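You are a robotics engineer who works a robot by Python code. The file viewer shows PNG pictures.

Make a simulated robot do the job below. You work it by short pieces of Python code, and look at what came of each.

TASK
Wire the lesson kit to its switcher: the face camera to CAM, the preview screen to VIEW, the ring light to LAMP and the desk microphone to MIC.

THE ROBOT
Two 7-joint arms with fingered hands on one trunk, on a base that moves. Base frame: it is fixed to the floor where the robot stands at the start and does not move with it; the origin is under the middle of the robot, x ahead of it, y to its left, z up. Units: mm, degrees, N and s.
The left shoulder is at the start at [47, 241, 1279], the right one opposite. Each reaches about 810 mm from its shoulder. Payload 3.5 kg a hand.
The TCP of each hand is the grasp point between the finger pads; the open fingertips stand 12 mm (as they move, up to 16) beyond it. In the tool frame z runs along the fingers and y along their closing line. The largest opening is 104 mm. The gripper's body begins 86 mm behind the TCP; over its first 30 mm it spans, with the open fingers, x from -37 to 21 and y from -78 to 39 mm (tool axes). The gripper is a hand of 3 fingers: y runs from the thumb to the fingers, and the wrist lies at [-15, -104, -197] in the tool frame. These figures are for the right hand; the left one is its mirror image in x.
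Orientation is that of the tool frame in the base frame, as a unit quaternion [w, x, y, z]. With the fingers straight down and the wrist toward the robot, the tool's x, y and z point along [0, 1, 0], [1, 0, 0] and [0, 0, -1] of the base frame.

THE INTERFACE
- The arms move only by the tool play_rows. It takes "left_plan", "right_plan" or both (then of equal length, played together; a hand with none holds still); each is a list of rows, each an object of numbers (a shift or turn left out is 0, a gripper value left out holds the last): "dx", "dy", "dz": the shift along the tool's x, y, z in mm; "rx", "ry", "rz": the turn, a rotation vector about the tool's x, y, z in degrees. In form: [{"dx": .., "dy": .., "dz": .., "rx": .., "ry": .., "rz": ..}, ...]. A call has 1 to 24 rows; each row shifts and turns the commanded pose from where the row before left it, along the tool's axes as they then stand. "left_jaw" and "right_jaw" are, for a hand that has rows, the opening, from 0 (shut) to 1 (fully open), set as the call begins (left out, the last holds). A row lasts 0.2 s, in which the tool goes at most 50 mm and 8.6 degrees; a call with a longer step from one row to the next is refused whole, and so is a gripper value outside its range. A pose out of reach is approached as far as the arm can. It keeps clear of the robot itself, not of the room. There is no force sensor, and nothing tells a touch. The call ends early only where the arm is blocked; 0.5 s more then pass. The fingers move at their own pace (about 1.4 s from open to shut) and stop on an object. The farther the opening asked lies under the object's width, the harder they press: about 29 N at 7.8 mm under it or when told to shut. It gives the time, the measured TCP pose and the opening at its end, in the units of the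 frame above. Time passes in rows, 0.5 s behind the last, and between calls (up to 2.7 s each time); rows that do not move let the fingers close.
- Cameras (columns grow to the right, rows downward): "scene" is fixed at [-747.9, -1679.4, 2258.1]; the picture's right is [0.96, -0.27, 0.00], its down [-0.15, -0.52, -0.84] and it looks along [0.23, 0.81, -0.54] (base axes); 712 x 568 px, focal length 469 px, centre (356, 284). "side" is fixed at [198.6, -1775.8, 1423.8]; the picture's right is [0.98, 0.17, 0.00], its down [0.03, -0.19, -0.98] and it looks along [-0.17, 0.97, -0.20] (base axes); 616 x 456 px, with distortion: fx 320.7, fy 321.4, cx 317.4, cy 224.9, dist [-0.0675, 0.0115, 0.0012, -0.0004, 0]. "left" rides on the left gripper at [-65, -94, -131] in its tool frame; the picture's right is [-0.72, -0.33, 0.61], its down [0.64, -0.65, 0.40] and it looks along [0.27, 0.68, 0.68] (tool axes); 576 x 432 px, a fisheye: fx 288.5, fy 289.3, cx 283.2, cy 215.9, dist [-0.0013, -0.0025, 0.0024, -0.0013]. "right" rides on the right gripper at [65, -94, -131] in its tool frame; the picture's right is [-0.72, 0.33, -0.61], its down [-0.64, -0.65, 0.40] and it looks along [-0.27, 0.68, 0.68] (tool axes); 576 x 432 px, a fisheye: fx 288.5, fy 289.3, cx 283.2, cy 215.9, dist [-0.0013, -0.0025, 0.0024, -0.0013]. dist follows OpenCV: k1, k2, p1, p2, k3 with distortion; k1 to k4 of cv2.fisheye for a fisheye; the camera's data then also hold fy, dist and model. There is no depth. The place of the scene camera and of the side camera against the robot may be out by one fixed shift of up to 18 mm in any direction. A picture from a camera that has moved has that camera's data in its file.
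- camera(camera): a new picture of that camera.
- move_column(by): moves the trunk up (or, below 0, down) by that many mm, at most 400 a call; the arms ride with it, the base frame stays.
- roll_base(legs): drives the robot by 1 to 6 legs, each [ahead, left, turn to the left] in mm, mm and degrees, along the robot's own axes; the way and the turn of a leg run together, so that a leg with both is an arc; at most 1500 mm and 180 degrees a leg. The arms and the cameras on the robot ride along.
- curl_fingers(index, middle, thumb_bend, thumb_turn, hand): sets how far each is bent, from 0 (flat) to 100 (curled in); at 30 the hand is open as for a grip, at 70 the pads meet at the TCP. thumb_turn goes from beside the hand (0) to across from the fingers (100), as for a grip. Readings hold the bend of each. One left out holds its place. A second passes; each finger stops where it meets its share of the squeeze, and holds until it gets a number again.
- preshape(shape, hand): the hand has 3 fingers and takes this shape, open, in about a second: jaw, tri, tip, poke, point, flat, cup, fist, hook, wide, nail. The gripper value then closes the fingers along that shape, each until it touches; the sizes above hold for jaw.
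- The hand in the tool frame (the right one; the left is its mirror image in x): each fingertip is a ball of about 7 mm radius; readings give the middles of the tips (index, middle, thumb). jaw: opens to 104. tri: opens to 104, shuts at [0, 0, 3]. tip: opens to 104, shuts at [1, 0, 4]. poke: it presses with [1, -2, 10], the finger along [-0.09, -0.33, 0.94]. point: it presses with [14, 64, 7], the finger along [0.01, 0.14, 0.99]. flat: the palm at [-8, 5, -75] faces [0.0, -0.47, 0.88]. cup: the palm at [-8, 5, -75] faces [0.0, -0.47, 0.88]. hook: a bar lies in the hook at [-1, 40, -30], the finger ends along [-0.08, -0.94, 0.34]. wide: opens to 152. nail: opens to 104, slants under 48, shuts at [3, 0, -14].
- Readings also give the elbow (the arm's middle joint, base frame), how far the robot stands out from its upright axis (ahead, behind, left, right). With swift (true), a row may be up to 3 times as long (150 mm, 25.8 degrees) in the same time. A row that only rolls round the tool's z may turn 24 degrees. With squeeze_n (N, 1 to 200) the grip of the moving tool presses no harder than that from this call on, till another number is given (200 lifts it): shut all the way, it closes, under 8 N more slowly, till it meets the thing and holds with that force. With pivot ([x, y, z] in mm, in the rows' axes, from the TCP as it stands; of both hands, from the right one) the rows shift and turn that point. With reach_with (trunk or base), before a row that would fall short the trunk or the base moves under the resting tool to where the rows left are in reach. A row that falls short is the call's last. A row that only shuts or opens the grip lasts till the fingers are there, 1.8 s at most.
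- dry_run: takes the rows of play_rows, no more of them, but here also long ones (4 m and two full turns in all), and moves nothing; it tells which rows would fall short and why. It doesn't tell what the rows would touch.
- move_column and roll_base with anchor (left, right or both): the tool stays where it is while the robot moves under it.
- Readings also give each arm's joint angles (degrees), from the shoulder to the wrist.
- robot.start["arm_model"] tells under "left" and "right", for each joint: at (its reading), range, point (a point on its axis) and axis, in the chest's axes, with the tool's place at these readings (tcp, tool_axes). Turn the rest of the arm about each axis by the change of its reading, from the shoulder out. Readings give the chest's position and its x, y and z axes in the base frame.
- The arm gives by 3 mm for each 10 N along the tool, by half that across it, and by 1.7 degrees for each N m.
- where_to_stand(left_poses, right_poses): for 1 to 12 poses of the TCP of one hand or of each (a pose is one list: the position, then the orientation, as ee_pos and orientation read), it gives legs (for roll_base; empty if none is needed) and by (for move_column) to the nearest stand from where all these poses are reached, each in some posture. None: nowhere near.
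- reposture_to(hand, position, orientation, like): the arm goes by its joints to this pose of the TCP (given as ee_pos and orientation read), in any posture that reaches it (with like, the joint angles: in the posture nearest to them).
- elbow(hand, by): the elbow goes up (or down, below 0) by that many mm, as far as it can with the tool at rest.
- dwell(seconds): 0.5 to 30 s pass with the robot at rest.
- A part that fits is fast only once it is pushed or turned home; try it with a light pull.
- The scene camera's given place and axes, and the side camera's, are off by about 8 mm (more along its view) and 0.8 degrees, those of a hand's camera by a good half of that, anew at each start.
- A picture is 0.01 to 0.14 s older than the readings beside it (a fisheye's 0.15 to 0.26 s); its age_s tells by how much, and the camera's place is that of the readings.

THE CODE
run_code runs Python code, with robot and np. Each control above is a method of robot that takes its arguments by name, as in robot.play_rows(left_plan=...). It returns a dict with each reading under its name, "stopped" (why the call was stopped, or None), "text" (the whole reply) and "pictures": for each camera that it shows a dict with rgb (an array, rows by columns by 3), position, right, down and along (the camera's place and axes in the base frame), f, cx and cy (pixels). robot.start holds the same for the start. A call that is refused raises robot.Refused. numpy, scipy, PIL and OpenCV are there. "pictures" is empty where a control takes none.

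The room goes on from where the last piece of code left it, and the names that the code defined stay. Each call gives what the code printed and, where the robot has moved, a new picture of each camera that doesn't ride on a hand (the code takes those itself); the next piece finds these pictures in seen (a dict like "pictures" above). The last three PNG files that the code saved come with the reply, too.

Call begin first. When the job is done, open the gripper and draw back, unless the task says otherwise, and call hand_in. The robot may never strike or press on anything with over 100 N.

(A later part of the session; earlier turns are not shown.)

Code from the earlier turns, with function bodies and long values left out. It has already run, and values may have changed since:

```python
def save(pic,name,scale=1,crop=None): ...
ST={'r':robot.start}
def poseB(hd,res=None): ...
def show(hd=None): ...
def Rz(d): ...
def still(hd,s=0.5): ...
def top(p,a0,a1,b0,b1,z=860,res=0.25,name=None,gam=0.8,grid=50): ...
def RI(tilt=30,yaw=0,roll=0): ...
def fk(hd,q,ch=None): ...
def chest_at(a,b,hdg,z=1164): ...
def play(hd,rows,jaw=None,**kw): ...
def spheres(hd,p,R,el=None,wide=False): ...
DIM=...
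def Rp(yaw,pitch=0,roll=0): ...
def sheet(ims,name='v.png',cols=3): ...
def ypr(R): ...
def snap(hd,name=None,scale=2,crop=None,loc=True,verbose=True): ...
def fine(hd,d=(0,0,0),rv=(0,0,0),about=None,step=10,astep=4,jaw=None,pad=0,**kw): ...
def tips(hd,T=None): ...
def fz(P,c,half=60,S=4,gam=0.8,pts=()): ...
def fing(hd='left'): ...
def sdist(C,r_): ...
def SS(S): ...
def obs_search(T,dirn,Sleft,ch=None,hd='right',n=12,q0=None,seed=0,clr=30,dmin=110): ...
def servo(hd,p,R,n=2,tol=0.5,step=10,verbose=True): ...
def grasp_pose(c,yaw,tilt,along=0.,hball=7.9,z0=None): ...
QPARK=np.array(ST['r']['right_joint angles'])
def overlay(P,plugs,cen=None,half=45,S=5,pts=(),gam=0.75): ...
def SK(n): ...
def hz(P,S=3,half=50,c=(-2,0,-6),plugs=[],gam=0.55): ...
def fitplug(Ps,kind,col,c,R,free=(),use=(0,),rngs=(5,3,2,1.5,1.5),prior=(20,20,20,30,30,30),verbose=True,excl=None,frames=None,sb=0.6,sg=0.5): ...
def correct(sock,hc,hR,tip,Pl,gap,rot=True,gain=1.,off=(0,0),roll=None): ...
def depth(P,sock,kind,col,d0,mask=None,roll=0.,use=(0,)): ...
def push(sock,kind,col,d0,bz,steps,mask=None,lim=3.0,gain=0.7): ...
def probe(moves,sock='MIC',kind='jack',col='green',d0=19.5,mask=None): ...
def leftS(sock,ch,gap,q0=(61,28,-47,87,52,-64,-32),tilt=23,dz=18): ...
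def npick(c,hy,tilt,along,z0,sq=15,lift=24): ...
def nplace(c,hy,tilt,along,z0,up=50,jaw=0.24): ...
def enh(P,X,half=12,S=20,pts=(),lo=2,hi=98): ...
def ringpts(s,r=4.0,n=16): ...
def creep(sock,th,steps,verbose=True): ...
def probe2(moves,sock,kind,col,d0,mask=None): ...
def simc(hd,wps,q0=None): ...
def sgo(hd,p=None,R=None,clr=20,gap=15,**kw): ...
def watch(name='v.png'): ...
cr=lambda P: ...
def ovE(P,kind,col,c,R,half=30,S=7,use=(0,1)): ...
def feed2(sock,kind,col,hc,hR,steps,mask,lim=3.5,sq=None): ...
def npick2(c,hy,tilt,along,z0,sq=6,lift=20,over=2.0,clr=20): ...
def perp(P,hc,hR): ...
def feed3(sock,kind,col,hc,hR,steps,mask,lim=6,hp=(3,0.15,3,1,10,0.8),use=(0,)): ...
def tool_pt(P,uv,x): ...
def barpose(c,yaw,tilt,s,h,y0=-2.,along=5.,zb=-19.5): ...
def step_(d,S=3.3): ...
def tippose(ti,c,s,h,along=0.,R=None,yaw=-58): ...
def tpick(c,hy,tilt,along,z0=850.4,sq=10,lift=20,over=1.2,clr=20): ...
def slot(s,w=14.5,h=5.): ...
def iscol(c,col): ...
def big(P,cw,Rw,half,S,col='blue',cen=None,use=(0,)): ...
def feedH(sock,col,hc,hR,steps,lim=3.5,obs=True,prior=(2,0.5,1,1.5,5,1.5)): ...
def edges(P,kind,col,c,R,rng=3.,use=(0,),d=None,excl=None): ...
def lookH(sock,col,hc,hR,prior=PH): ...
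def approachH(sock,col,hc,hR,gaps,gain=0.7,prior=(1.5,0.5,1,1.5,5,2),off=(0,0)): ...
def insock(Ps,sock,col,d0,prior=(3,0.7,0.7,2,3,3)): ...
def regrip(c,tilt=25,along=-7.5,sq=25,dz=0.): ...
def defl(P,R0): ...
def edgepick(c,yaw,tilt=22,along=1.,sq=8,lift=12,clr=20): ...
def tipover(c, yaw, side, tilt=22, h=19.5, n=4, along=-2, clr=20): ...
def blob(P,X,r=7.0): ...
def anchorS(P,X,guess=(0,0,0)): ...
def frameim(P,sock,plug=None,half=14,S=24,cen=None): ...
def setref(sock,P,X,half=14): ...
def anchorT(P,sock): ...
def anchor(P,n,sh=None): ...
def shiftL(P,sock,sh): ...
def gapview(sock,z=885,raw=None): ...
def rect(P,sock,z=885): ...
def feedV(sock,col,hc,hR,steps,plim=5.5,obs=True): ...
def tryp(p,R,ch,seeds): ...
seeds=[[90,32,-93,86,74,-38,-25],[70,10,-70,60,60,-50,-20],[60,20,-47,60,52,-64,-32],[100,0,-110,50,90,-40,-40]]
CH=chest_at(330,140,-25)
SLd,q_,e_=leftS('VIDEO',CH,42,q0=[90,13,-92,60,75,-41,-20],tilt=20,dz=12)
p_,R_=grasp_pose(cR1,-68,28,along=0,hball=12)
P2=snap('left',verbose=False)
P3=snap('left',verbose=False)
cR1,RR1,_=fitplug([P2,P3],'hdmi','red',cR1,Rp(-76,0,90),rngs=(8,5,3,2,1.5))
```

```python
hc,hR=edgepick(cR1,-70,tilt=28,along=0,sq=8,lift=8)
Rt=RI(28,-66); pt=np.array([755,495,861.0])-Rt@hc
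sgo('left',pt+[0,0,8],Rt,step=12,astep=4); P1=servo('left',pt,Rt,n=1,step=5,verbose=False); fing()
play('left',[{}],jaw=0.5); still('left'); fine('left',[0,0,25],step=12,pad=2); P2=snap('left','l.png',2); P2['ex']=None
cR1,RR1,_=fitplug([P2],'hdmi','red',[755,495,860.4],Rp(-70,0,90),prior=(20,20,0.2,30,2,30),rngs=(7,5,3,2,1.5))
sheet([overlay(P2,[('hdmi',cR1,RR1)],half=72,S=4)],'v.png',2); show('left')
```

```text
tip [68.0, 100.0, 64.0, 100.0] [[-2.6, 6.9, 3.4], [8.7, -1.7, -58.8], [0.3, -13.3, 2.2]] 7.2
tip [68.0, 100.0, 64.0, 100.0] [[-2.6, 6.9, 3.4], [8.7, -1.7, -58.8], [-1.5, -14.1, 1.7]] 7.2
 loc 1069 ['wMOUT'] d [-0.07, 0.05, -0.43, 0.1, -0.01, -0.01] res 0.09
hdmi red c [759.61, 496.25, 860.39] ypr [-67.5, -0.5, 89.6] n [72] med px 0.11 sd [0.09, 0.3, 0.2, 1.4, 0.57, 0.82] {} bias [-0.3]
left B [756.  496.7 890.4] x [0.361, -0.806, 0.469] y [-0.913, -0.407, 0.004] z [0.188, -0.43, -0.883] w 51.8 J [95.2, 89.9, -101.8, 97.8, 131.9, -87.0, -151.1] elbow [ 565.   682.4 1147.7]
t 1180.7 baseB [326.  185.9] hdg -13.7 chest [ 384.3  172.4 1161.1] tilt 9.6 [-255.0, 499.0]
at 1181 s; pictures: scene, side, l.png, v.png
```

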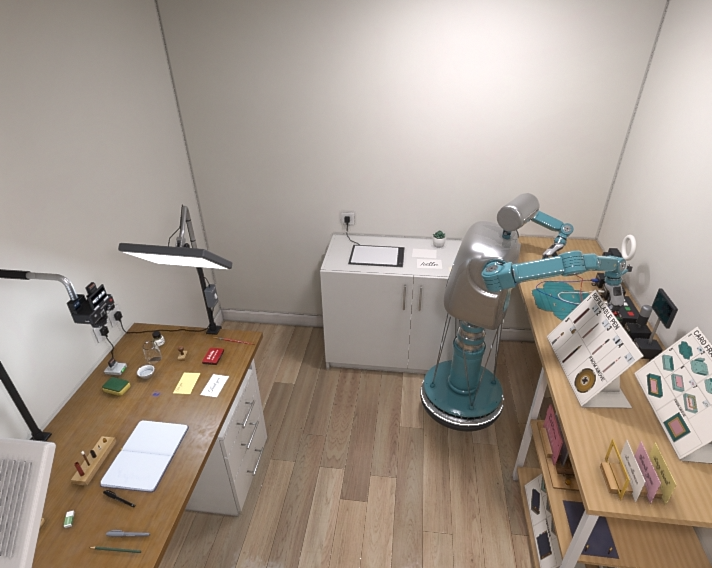

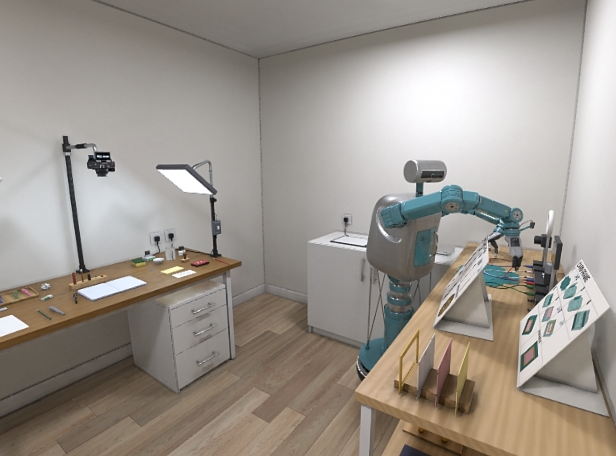

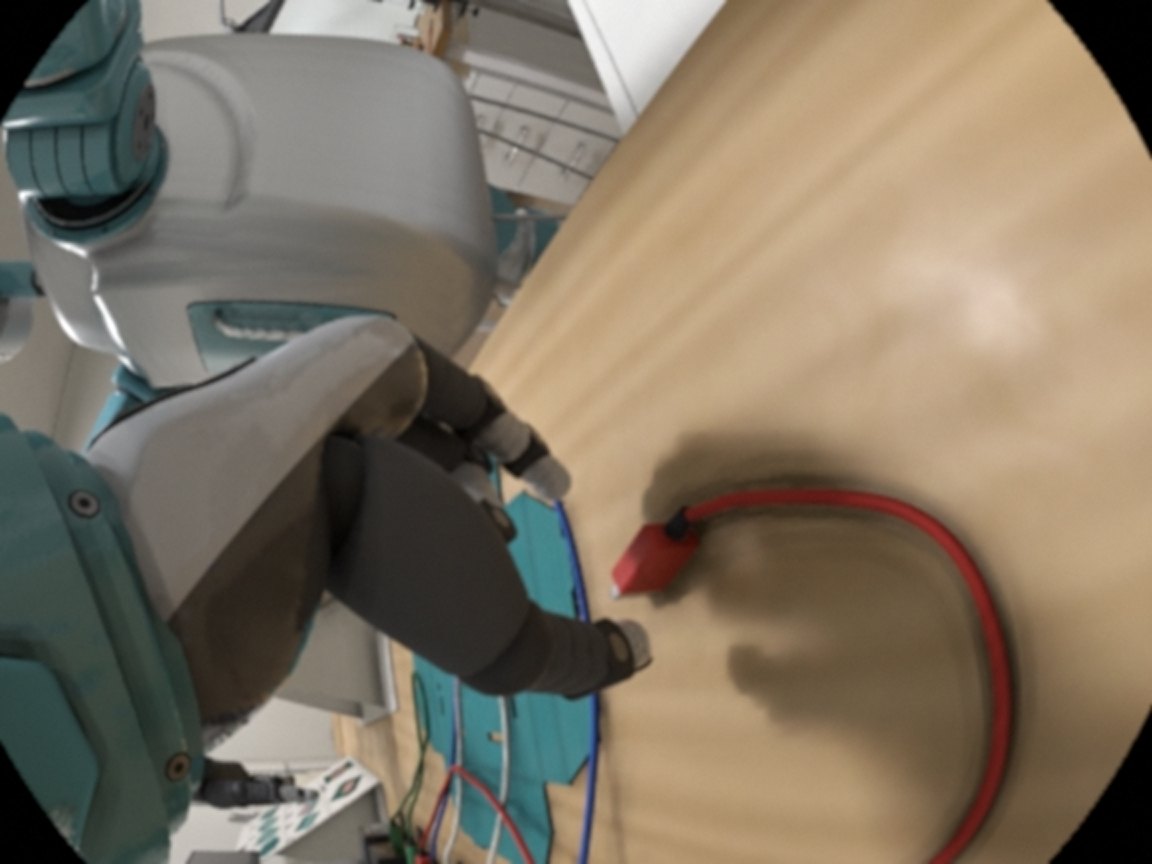

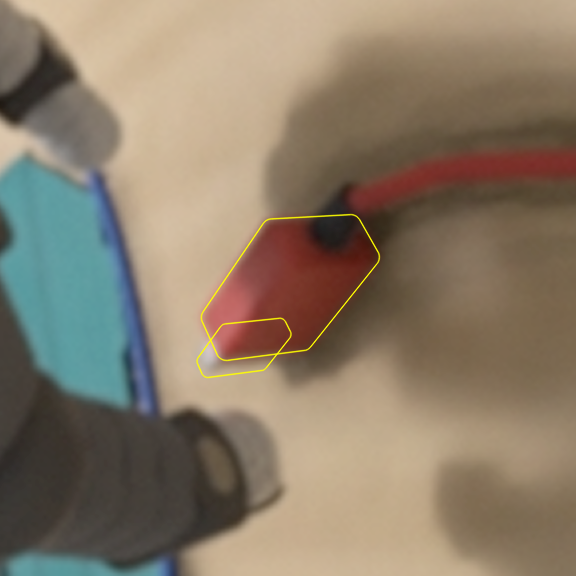

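```python
P2,ims=tipover(cR1,-67.5,+1,tilt=26,h=18.8,n=4)
sheet(ims,'v.png',5)
```

```text
at 1189 s; pictures: scene, side, v.png
```

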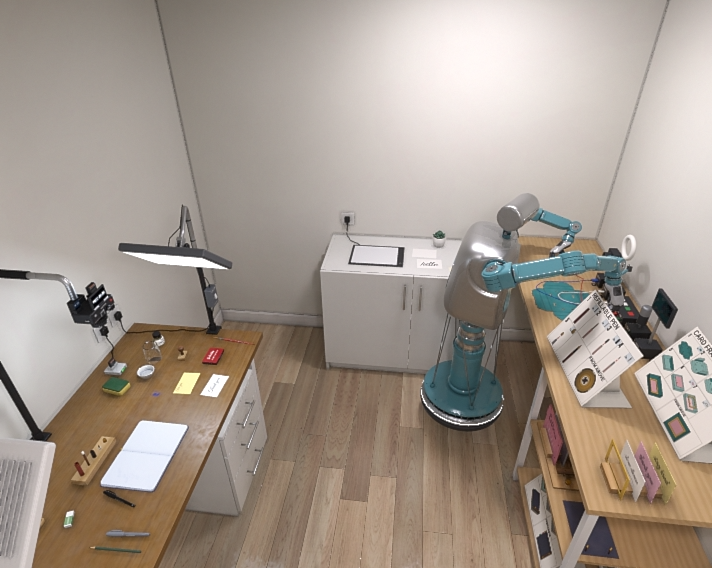

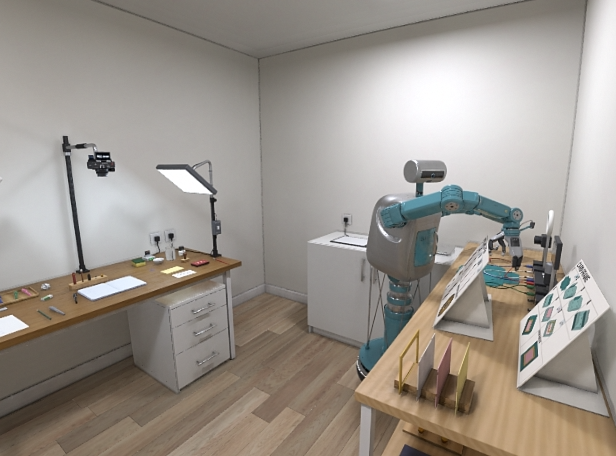

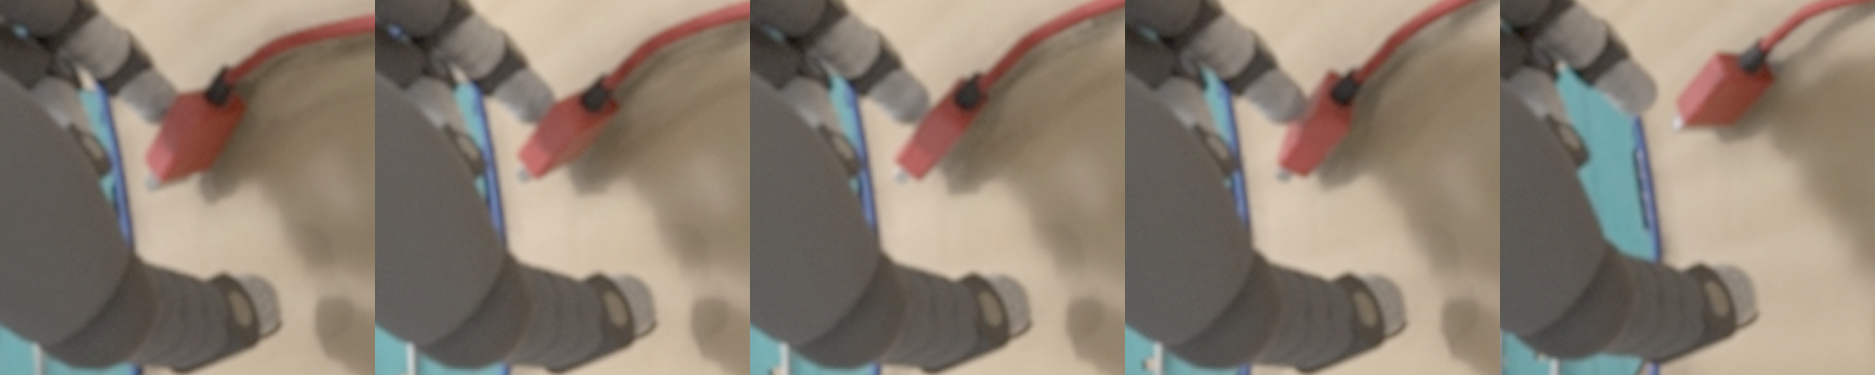

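```python
show()
```

```text
left B [795.  515.  898.9] x [0.345, -0.828, 0.441] y [-0.924, -0.383, 0.003] z [0.166, -0.408, -0.898] w 52.5 J [94.7, 82.9, -98.8, 85.7, 131.3, -94.0, -153.4] elbow [ 594.7  672.8 1148. ]
right B [895.2  27.5 976.1] x [0.982, 0.158, 0.1] y [0.185, -0.896, -0.404] z [0.026, 0.416, -0.909] w 14.1 J [124.7, -1.4, -127.6, 64.6, 116.4, -72.7, 122.4] elbow [ 621.9 -104.5 1267.4]
t 1188.9 baseB [326.  185.9] hdg -13.7 chest [ 384.2  172.5 1161.1] tilt 9.6 [-255.0, 499.0]
at 1189 s; pictures: none, as the robot has not moved
```

```python
print(DIM, cR1)
P=snap('left','a.png',scale=2)
```

```text
{'hdmi': {'L': 27.5, 'W': 20.0, 'T': 10.5, 'PL': 10.0, 'PW': 14.0, 'PT': 4.5}, 'dc': {'L': 28.2, 'W': 12.0, 'PL': 9.0, 'PW': 5.5}, 'jack': {'L': 28.5, 'W': 13.4, 'PL': 30.0, 'PW': 6.35}} [759.6 496.2 860.4]
at 1189 s; pictures: a.png
```

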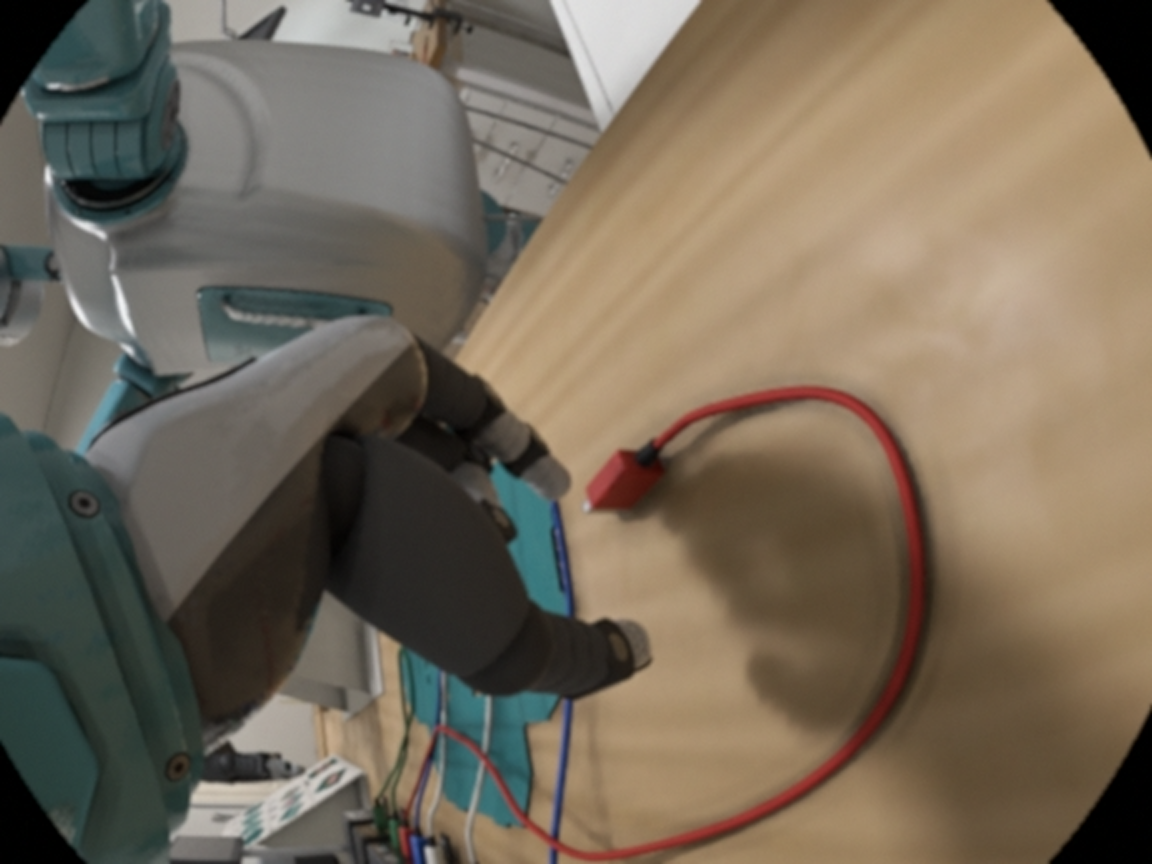

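```python
print(len(P['obs']), P['T'][0], poseB('left')[0])
t1=top(P,600,1000,100,720,z=853,res=0.7)
P['ex']=None
im=hz(P,S=6,half=60,c=(0,0,40))
sheet([t1,im],'a.png',2)
sc=robot.camera(camera='scene')['pictures']['scene']; save(sc,'b.png',scale=4,crop=(380,90,620,300))
```

```text
0 [794.2 515.  898.2] [795.  515.  898.9]
at 1189 s; pictures: a.png, b.png
```

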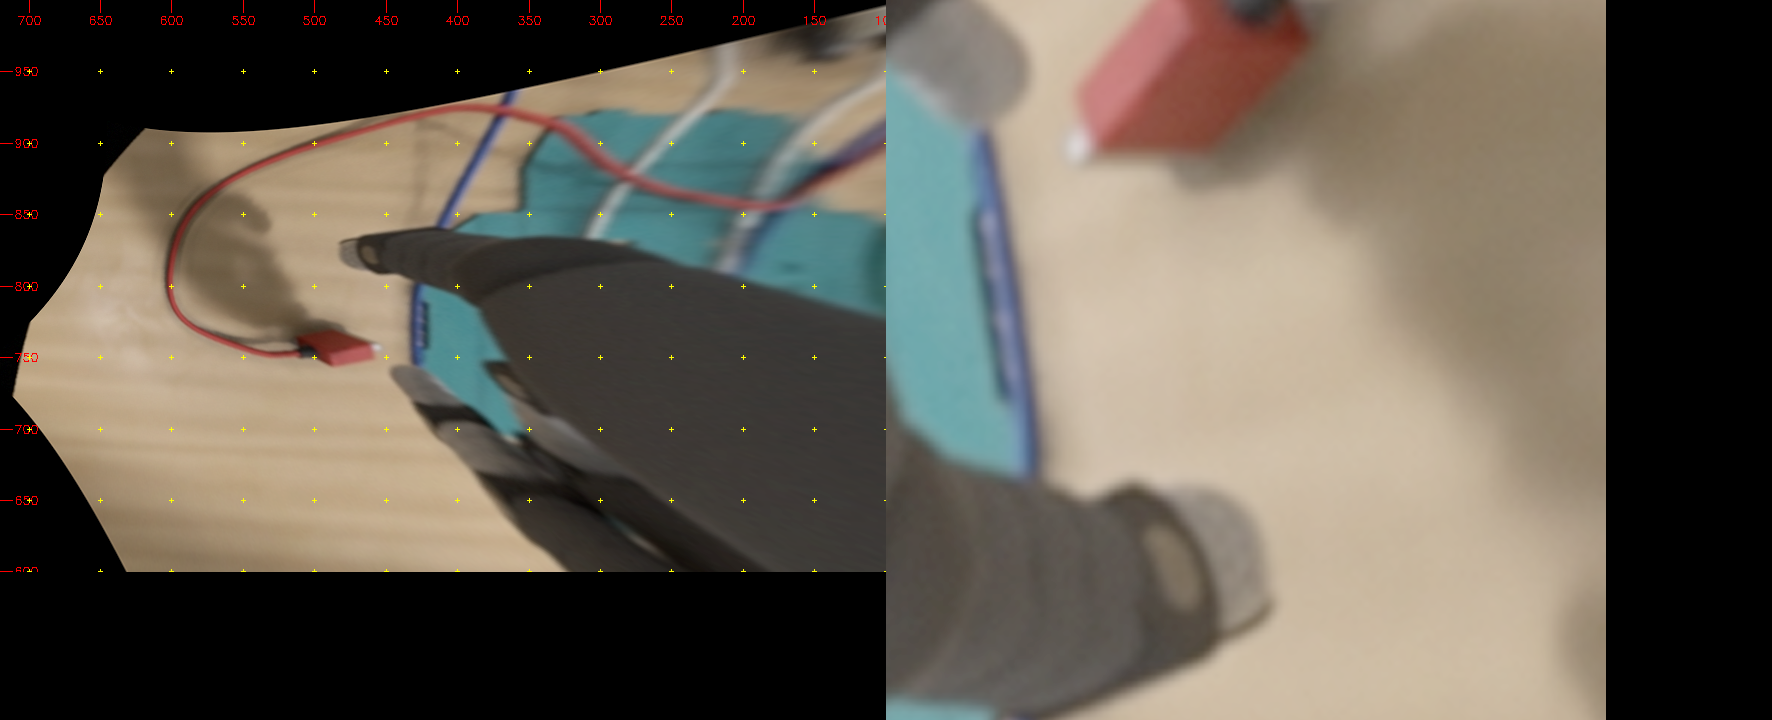

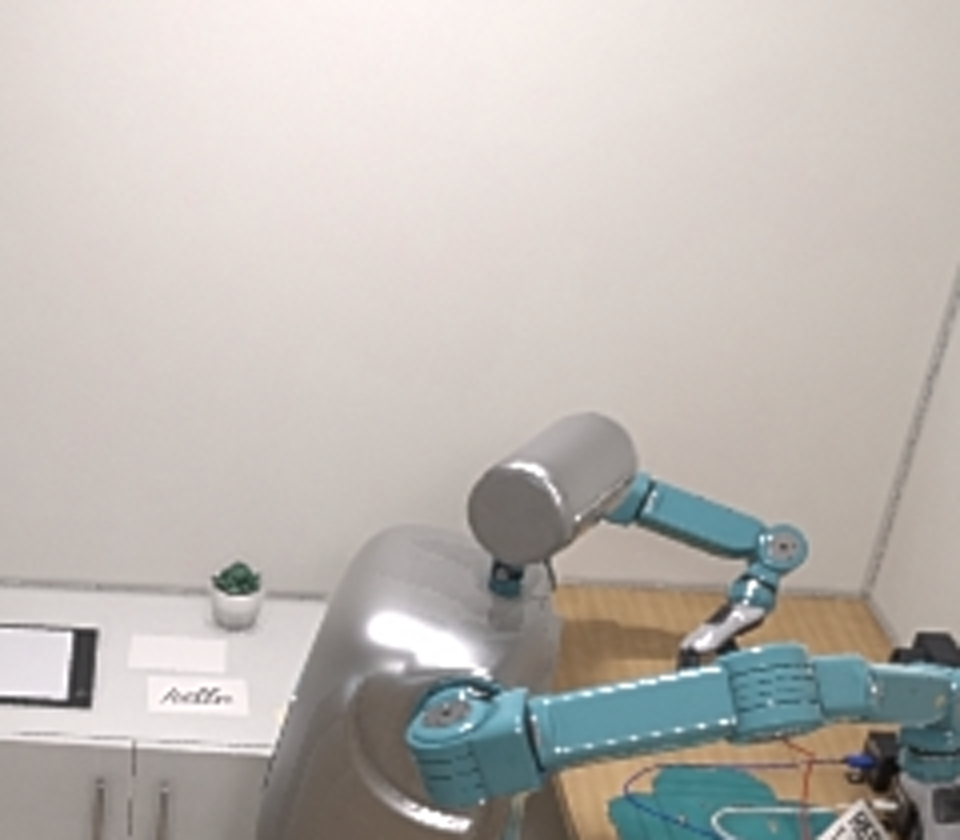

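```python
ims=[]
for y0 in (-70,-80,-90):
    c,R,_=fitplug([P],'hdmi','red',[762,492,860.4],Rp(y0,0,90),prior=(20,20,0.3,30,30,3),rngs=(8,6,4,3,2,1.5))
    ims.append(overlay(P,[('hdmi',c,R)],half=45,S=6,gam=0.6))
sheet(ims,'a.png',3)
```

```text
hdmi red c [761.66, 496.93, 860.39] ypr [-78.8, 0.2, 90.8] n [64] med px 0.08 sd [0.19, 0.41, 0.3, 1.44, 0.73, 0.94] {} bias [-0.3]
hdmi red c [761.66, 496.9, 860.39] ypr [-78.7, 0.3, 90.6] n [64] med px 0.07 sd [0.19, 0.41, 0.3, 1.44, 0.72, 0.95] {} bias [-0.3]
hdmi red c [761.67, 496.91, 860.39] ypr [-78.8, 0.2, 90.7] n [64] med px 0.08 sd [0.19, 0.41, 0.3, 1.44, 0.71, 0.93] {} bias [-0.2]
at 1189 s; pictures: a.png
```

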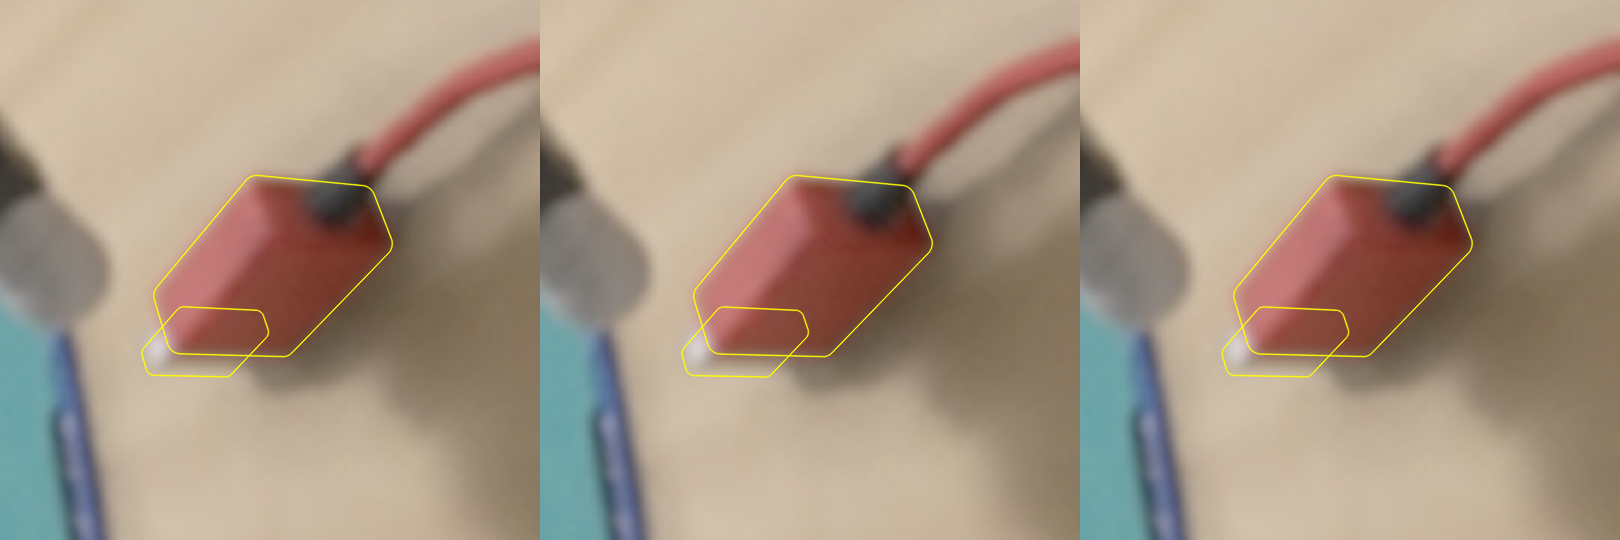

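```python
cR1=c.copy()
for yw in (-79,-74,-70):
    R_=RI(26,yw); ti=np.array(ST['r']['left_fingertips'][2])
    p_=tippose(ti,cR1,17,18.8,-2,R_,yw); print(yw,p_.round(1),simc('left',[(p_+[0,0,14],R_),(p_,R_),(p_+Rz(yw)@[0,-30,0],R_)]))
print(ST['r']['left_fingertips'], [j['range'] for j in robot.start['arm_model']['left']['joints']] if 'joints' in robot.start['arm_model']['left'] else robot.start['arm_model']['left'].keys())
```

```text
-79 [744.8 497.3 872.1] (0.0006839503596808588, (141, 'camhead', 2), np.float64(457.919908186493), array([  91.7,   89.8, -101.5,  104.4,  126. ,  -89.3, -155.8]))
-74 [744.8 495.8 872.1] (0.0006395384943526563, (144, 'cab', 10), np.float64(461.90322999834893), array([  91.6,   91.3, -101.7,  105.8,  127.1,  -86.1, -152.5]))
-70 [744.9 494.7 872.1] (0.0008061722234444305, (145, 'cab', 10), np.float64(460.36871130176684), array([  91.5,   92.5, -101.8,  106.9,  127.9,  -83.4, -149.8]))
[[0.2, 33.0, 4.1], [8.8, -4.0, -47.8], [0.2, -33.5, 3.3]] dict_keys(['at', 'range', 'point', 'axis', 'slides', 'tcp', 'tool_axes'])
at 1189 s; pictures: none, as the robot has not moved
```

```python
print(robot.start['arm_model']['left']['range'])
P2,ims=tipover(cR1,-76,-1,tilt=26,h=18.8,n=5)
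sheet(ims,'a.png',3); save(P2,'b.png',2); show('left')
```

```text
[[-66.0, 170.0], [-23.0, 147.0], [-147.0, 147.0], [2.0, 144.0], [-164.0, 164.0], [-115.0, 115.0], [-172.0, 172.0]]
left B [716.  490.8 895.8] x [0.217, -0.873, 0.437] y [-0.97, -0.242, -0.002] z [0.107, -0.423, -0.9] w 52.5 J [91.2, 92.3, -96.7, 106.4, 127.6, -91.0, -151.5] elbow [ 549.1  689.9 1151.9]
t 1198.2 baseB [326.  185.9] hdg -13.7 chest [ 384.1  172.5 1161.1] tilt 9.6 [-255.0, 499.0]
at 1198 s; pictures: scene, side, a.png, b.png
```

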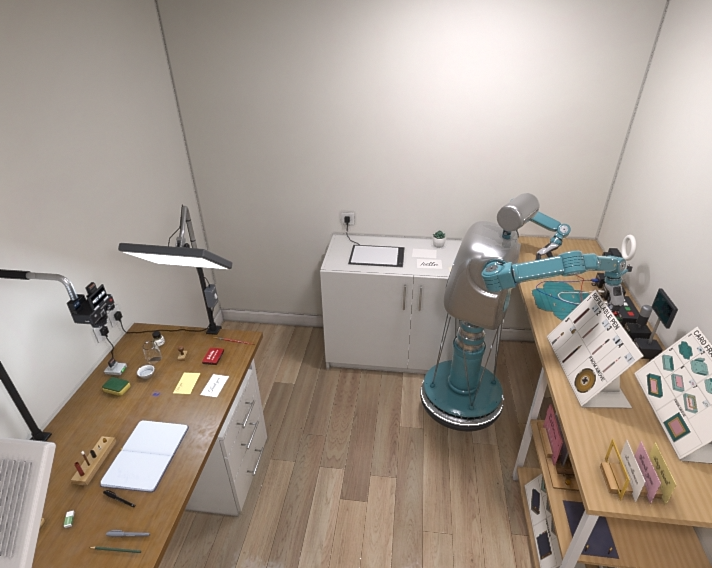

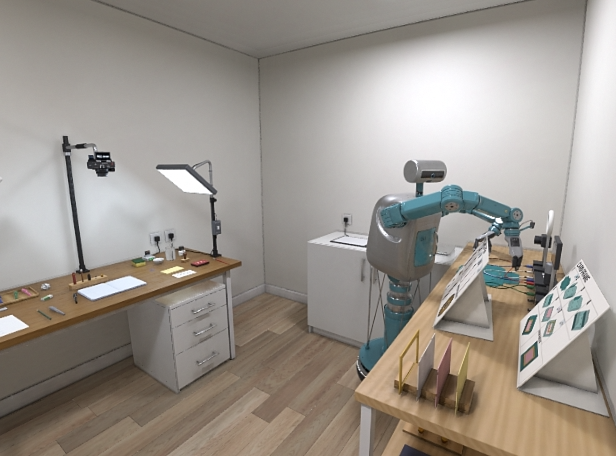

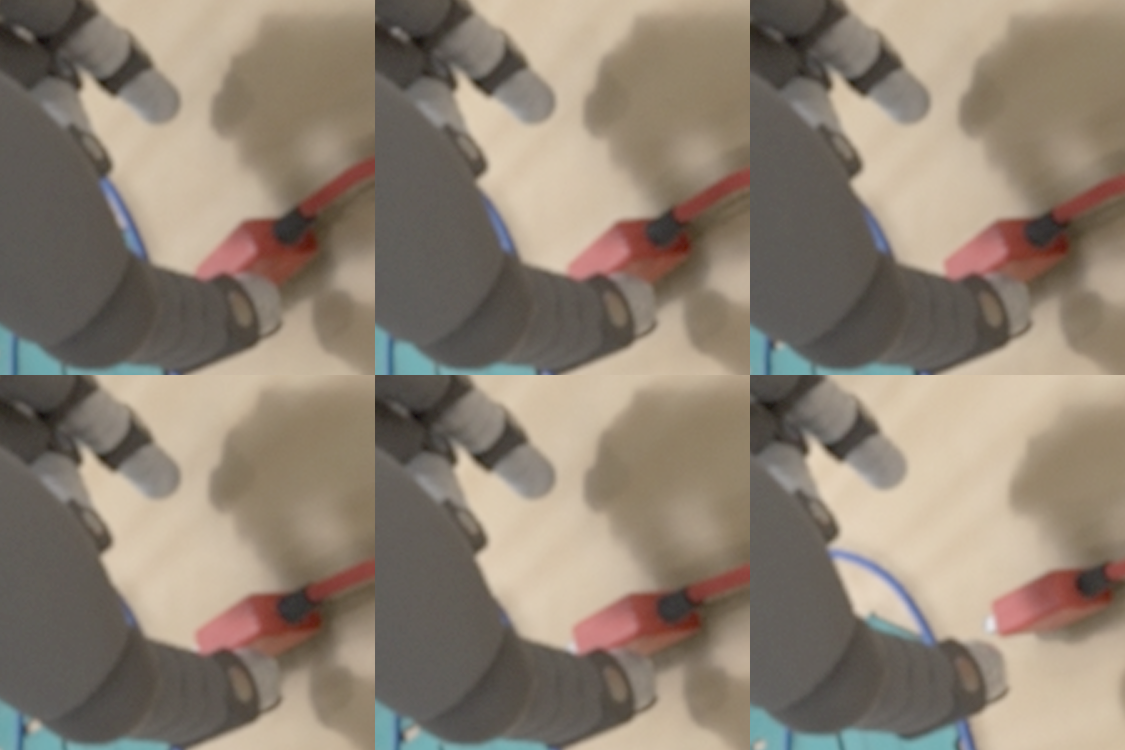

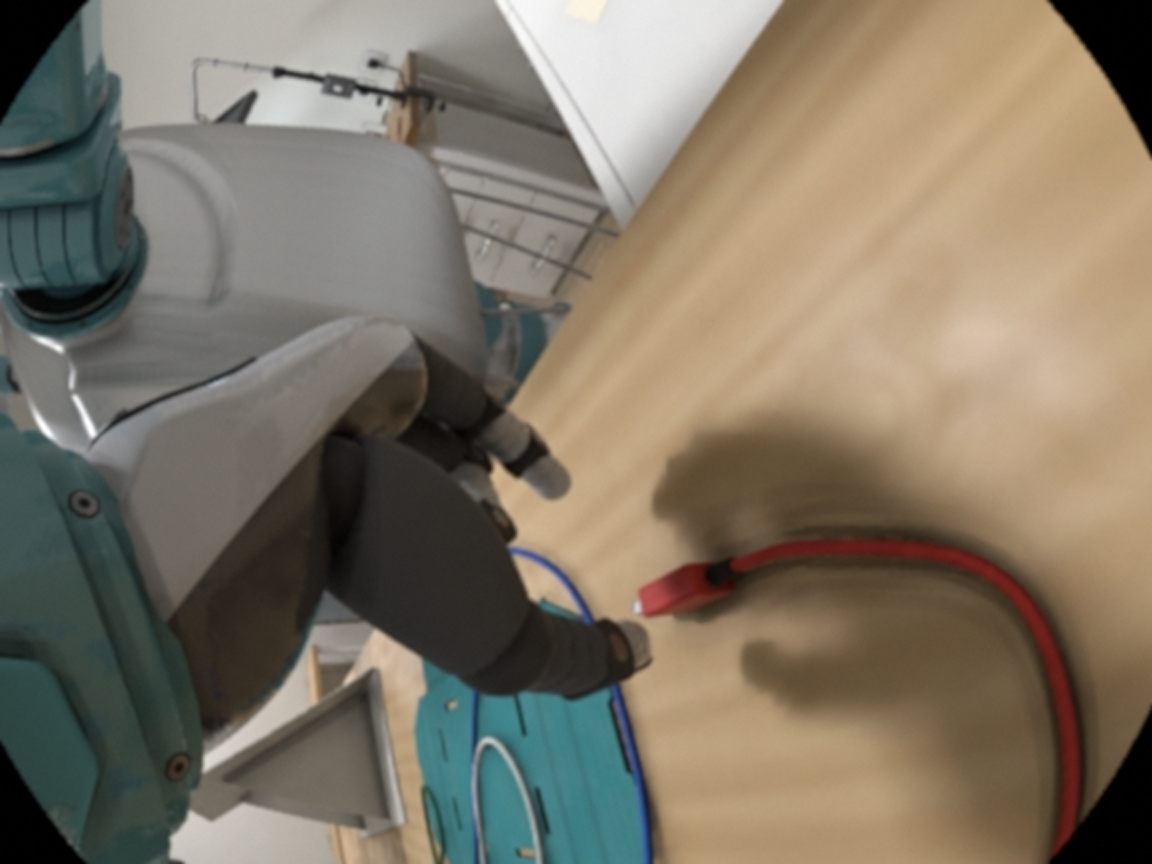

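```python
ims=[]
for y0 in (-60,-70):
    c,R,_=fitplug([P2],'hdmi','red',[738,492,860.4],Rp(y0,0,90),prior=(20,20,0.3,30,30,3),rngs=(8,6,4,3,2,1.5))
    ims.append(overlay(P2,[('hdmi',c,R)],half=45,S=6,gam=0.6))
ims.append(top(P2,640,900,400,680,z=853,res=0.5))
sheet(ims,'a.png',3)
```

```text
hdmi red c [733.18, 494.4, 860.37] ypr [-94.8, 0.4, 91.3] n [58] med px 0.11 sd [0.12, 0.37, 0.3, 1.04, 0.54, 1.59] {} bias [-0.2]
hdmi red c [733.17, 494.36, 860.37] ypr [-94.8, 0.3, 91.3] n [60] med px 0.11 sd [0.12, 0.37, 0.3, 1.03, 0.53, 1.62] {} bias [-0.1]
at 1198 s; pictures: a.png
```

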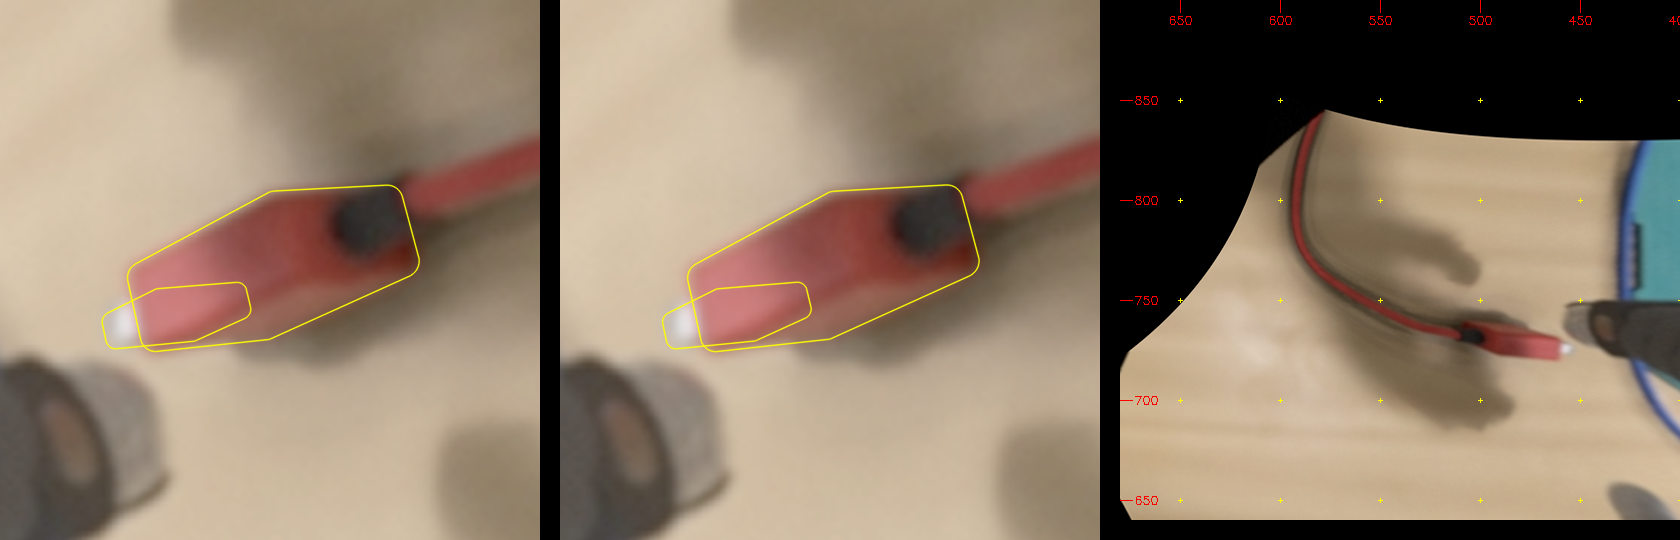

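```python
cR1=c.copy()
def sweep(c,yaw,side,tilt=26,h=18.8,n=6,along=-2,hy=None,fi=None,s0=-17,clr=20):
    R_=RI(tilt,yaw if hy is None else hy); ti=np.array(ST['r']['left_fingertips'][(0 if side>0 else 2) if fi is None else fi]); nn=Rz(yaw)@[0,side,0]
    p_=tippose(ti,c,s0*side,h,along,R_,yaw); p0=poseB('left')[0]
    sgo('left',np.r_[p_[:2],max(p0[2],p_[2]+18)],R_,step=20,clr=clr); servo('left',p_,R_,n=2,verbose=False); ims=[]
    fine('left',nn*5,step=2.5)
    for i in range(n):
        fine('left',nn*5,step=2.5,pad=1); P=snap('left',verbose=False); ims.append(hz(P,S=2.5,half=75,c=(0,10*side,0)))
    return P,ims
P2,ims=sweep(cR1,-93,+1,n=6,hy=-86)
sheet(ims,'a.png',3); show('left'); print(tips('left',P2['T']).round(1))
```

```text
left B [785.7 500.5 872.4] x [0.069, -0.899, 0.433] y [-0.997, -0.077, -0.002] z [0.035, -0.431, -0.901] w 52.6 J [90.7, 75.6, -98.3, 83.5, 125.5, -99.1, -164.9] elbow [ 628.   656.  1136.8]
t 1207.1 baseB [326.  185.9] hdg -13.7 chest [ 384.4  172.1 1161.6] tilt 9.5 [-255.0, 499.0]
[[752.6 496.2 869.2]
 [788.4 512.8 919.9]
 [818.9 501.6 870. ]]
at 1207 s; pictures: scene, side, a.png
```

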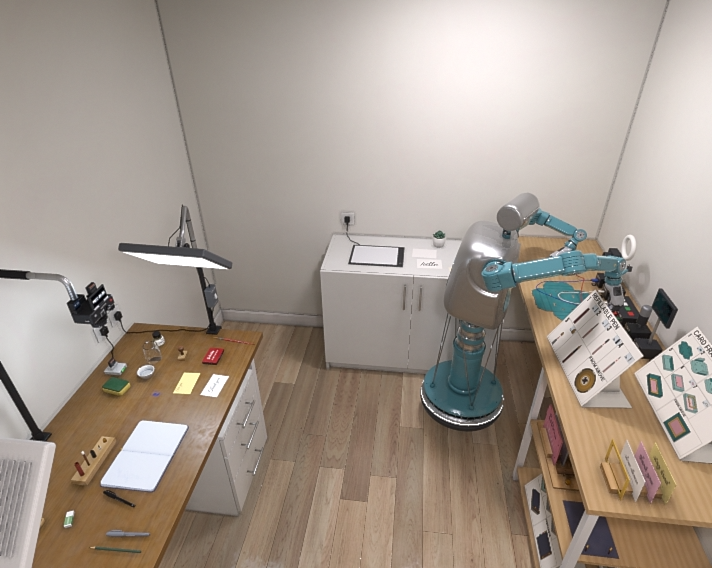

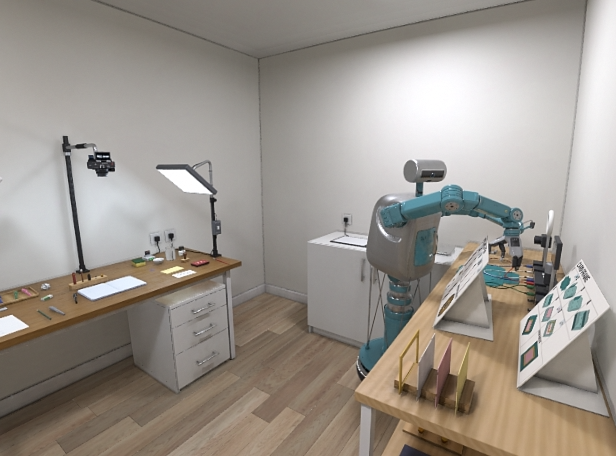

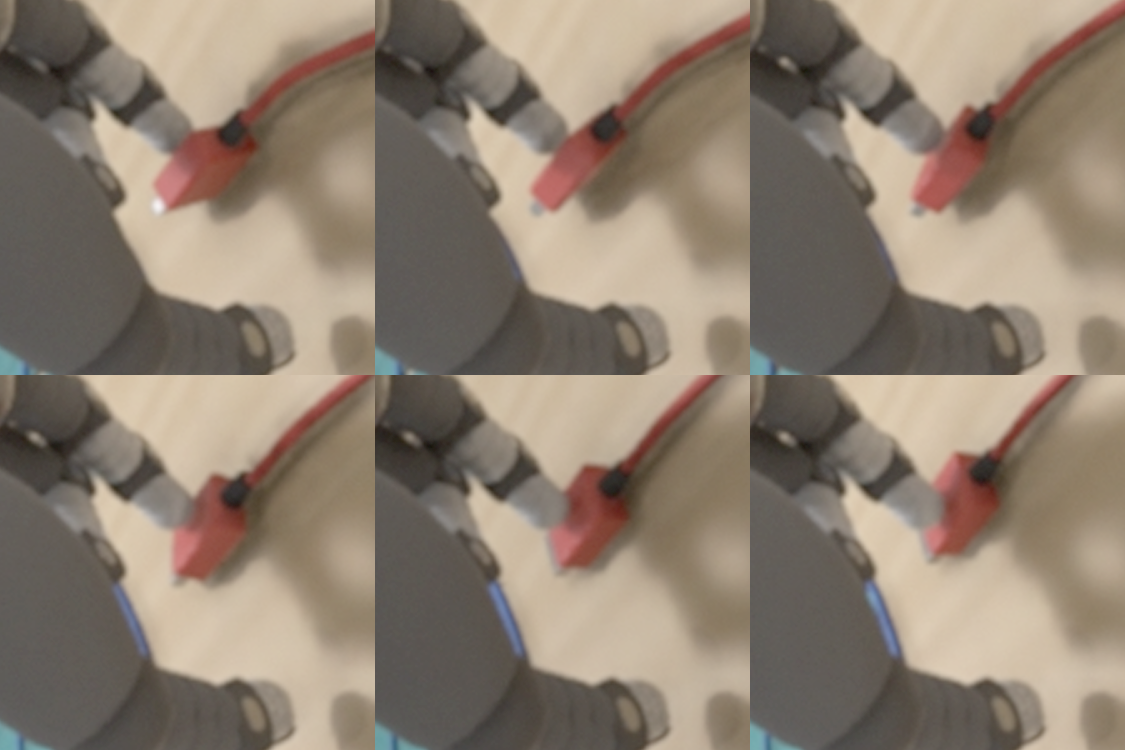

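```python
ims=[]
P2['ex']=None
for r0,z0 in ((0,855.7),(-15,858)):
    c,R,_=fitplug([P2],'hdmi','red',[749,494,z0],Rp(-88,0,r0),prior=(20,20,1.0,30,30,30),rngs=(6,4,3,2,1.5))
    ims.append(overlay(P2,[('hdmi',c,R)],half=40,S=7,gam=0.6))
ims.append(fz(P2,[749,494,856],half=40,S=7))
sheet(ims,'a.png',3)
```

```text
hdmi red c [750.36, 494.56, 855.38] ypr [-93.8, 0.4, -0.0] n [54] med px 0.1 sd [1.05, 1.16, 0.96, 1.58, 1.16, 1.1] {} bias [-0.4]
hdmi red c [752.67, 497.06, 857.51] ypr [-94.3, 0.0, -0.5] n [56] med px 0.11 sd [1.05, 1.16, 0.95, 1.51, 1.14, 1.05] {} bias [-0.7]
at 1207 s; pictures: a.png
```

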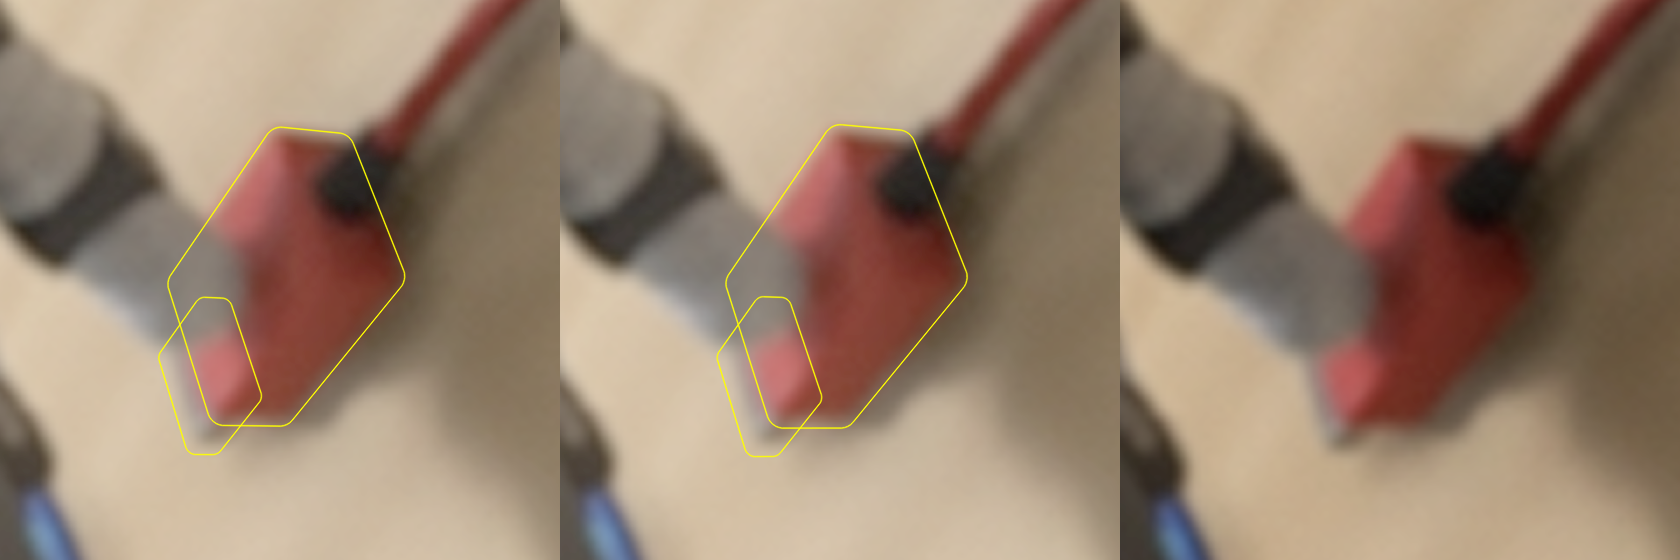

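```python
ims=[]
for dz in (3,5,12):
    fine('left',[0,0,dz],step=2,pad=1); P=snap('left',verbose=False); P['ex']=None
    c,R,_=fitplug([P],'hdmi','red',[750.5,494.6,855.65],Rp(-94,0,0),prior=(20,20,0.4,30,30,30),rngs=(4,3,2,1.5))
    ims.append(overlay(P,[('hdmi',c,R)],half=40,S=7,gam=0.6))
sheet(ims,'a.png',3)
```

```text
hdmi red c [745.24, 491.34, 855.65] ypr [-97.7, -1.0, 14.3] n [55] med px 0.13 sd [0.45, 0.52, 0.4, 1.33, 0.9, 1.43] {} bias [0.3]
hdmi red c [741.09, 483.2, 855.66] ypr [-111.6, -29.5, 30.2] n [12] med px 0.29 sd [0.83, 1.12, 0.4, 3.7, 1.89, 6.47] {} bias [0.1]
hdmi red c [750.45, 501.74, 855.65] ypr [-96.5, -1.7, -11.3] n [4] med px 0.07 sd [7.03, 4.85, 0.4, 23.17, 13.31, 27.15] {} bias [0.0]
at 1211 s; pictures: scene, side, a.png
```

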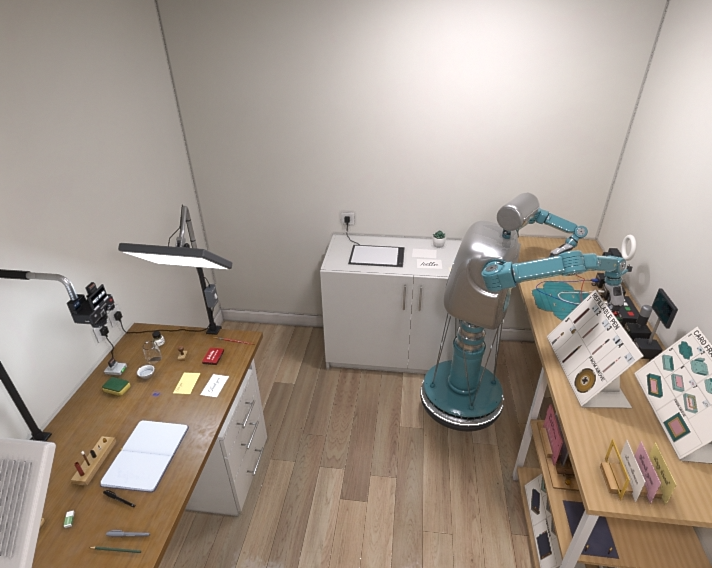

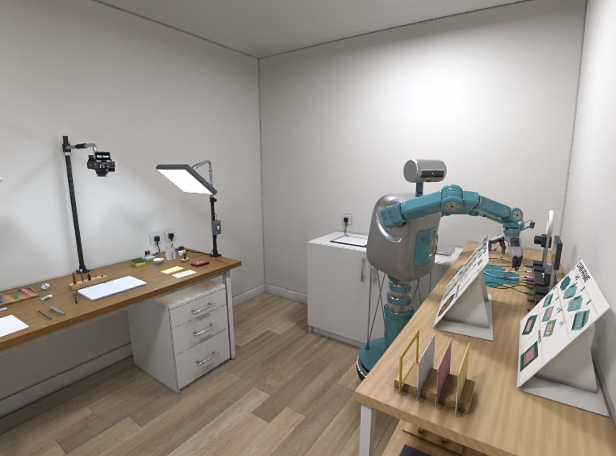

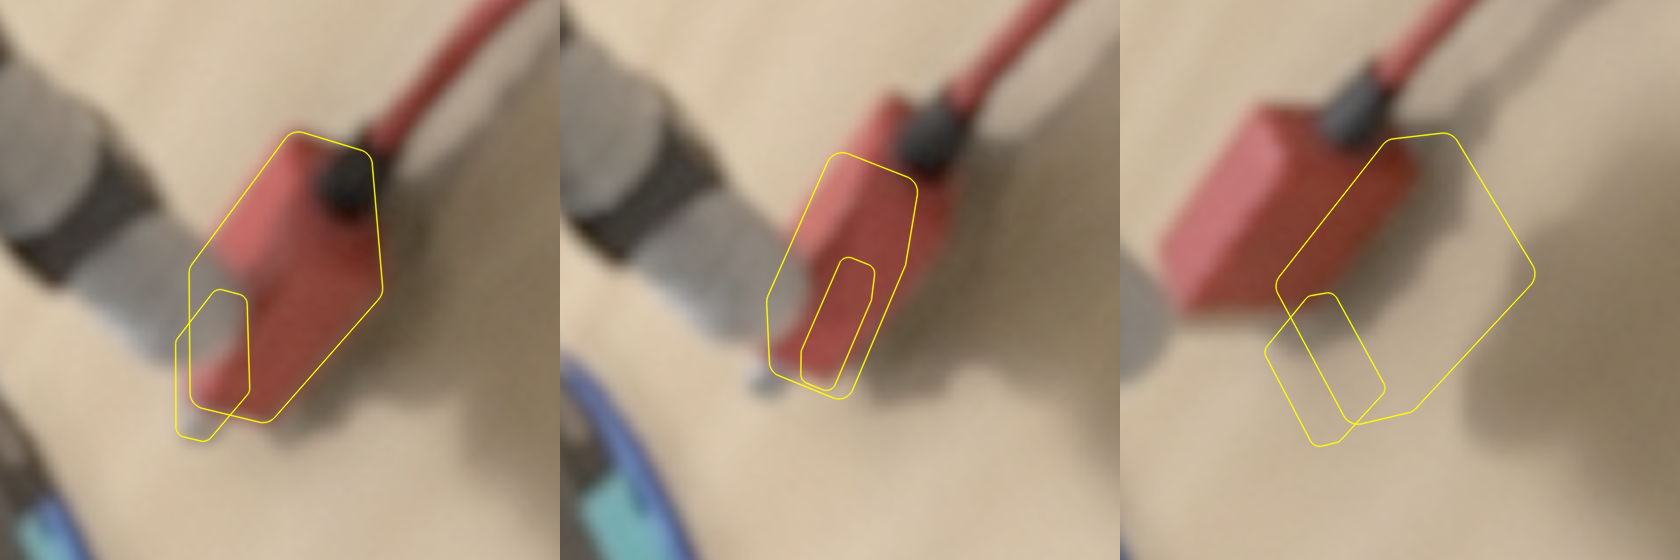

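```python
c,R,_=fitplug([P],'hdmi','red',[735,494,860.4],Rp(-92,0,90),prior=(20,20,0.3,30,30,3),rngs=(8,6,4,3,2,1.5)); cR1=c.copy(); yR1=ypr(R)[0]
im0=overlay(P,[('hdmi',c,R)],half=75,S=2.5,gam=0.6)
def arcsweep(c,yaw,side,path,tilt=26,along=-1,hy=None,fi=None,clr=20):
    R_=RI(tilt,yaw if hy is None else hy); ti=np.array(ST['r']['left_fingertips'][(0 if side>0 else 2) if fi is None else fi]); nn=Rz(yaw)@[0,side,0]
    s0,h0=path[0][0]; p_=tippose(ti,c,s0*side,h0,along,R_,yaw); p0=poseB('left')[0]
    sgo('left',np.r_[p_[:2],max(p0[2],p_[2]+22)],R_,step=20,clr=clr); servo('left',p_,R_,n=2,verbose=False); ims=[]; cur=np.array([s0,h0],float)
    for seg in path[1:]:
        rows=[]
        for q in seg:
            d=np.array(q,float)-cur; cur=np.array(q,float); v=R_.T@(nn*d[0]+[0,0,d[1]]); rows.append(dict(dx=float(v[0]),dy=float(v[1]),dz=float(v[2])))
        play('left',rows+[{}]); P=snap('left',verbose=False); ims.append(hz(P,S=2.5,half=75,c=(0,10*side,0)))
    return P,ims
sheet([im0],'a.png',1)
```

```text
hdmi red c [734.14, 494.72, 860.38] ypr [-95.1, -0.8, 88.9] n [63] med px 0.09 sd [0.34, 0.35, 0.3, 1.68, 0.81, 0.9] {} bias [-0.4]
at 1211 s; pictures: a.png
```

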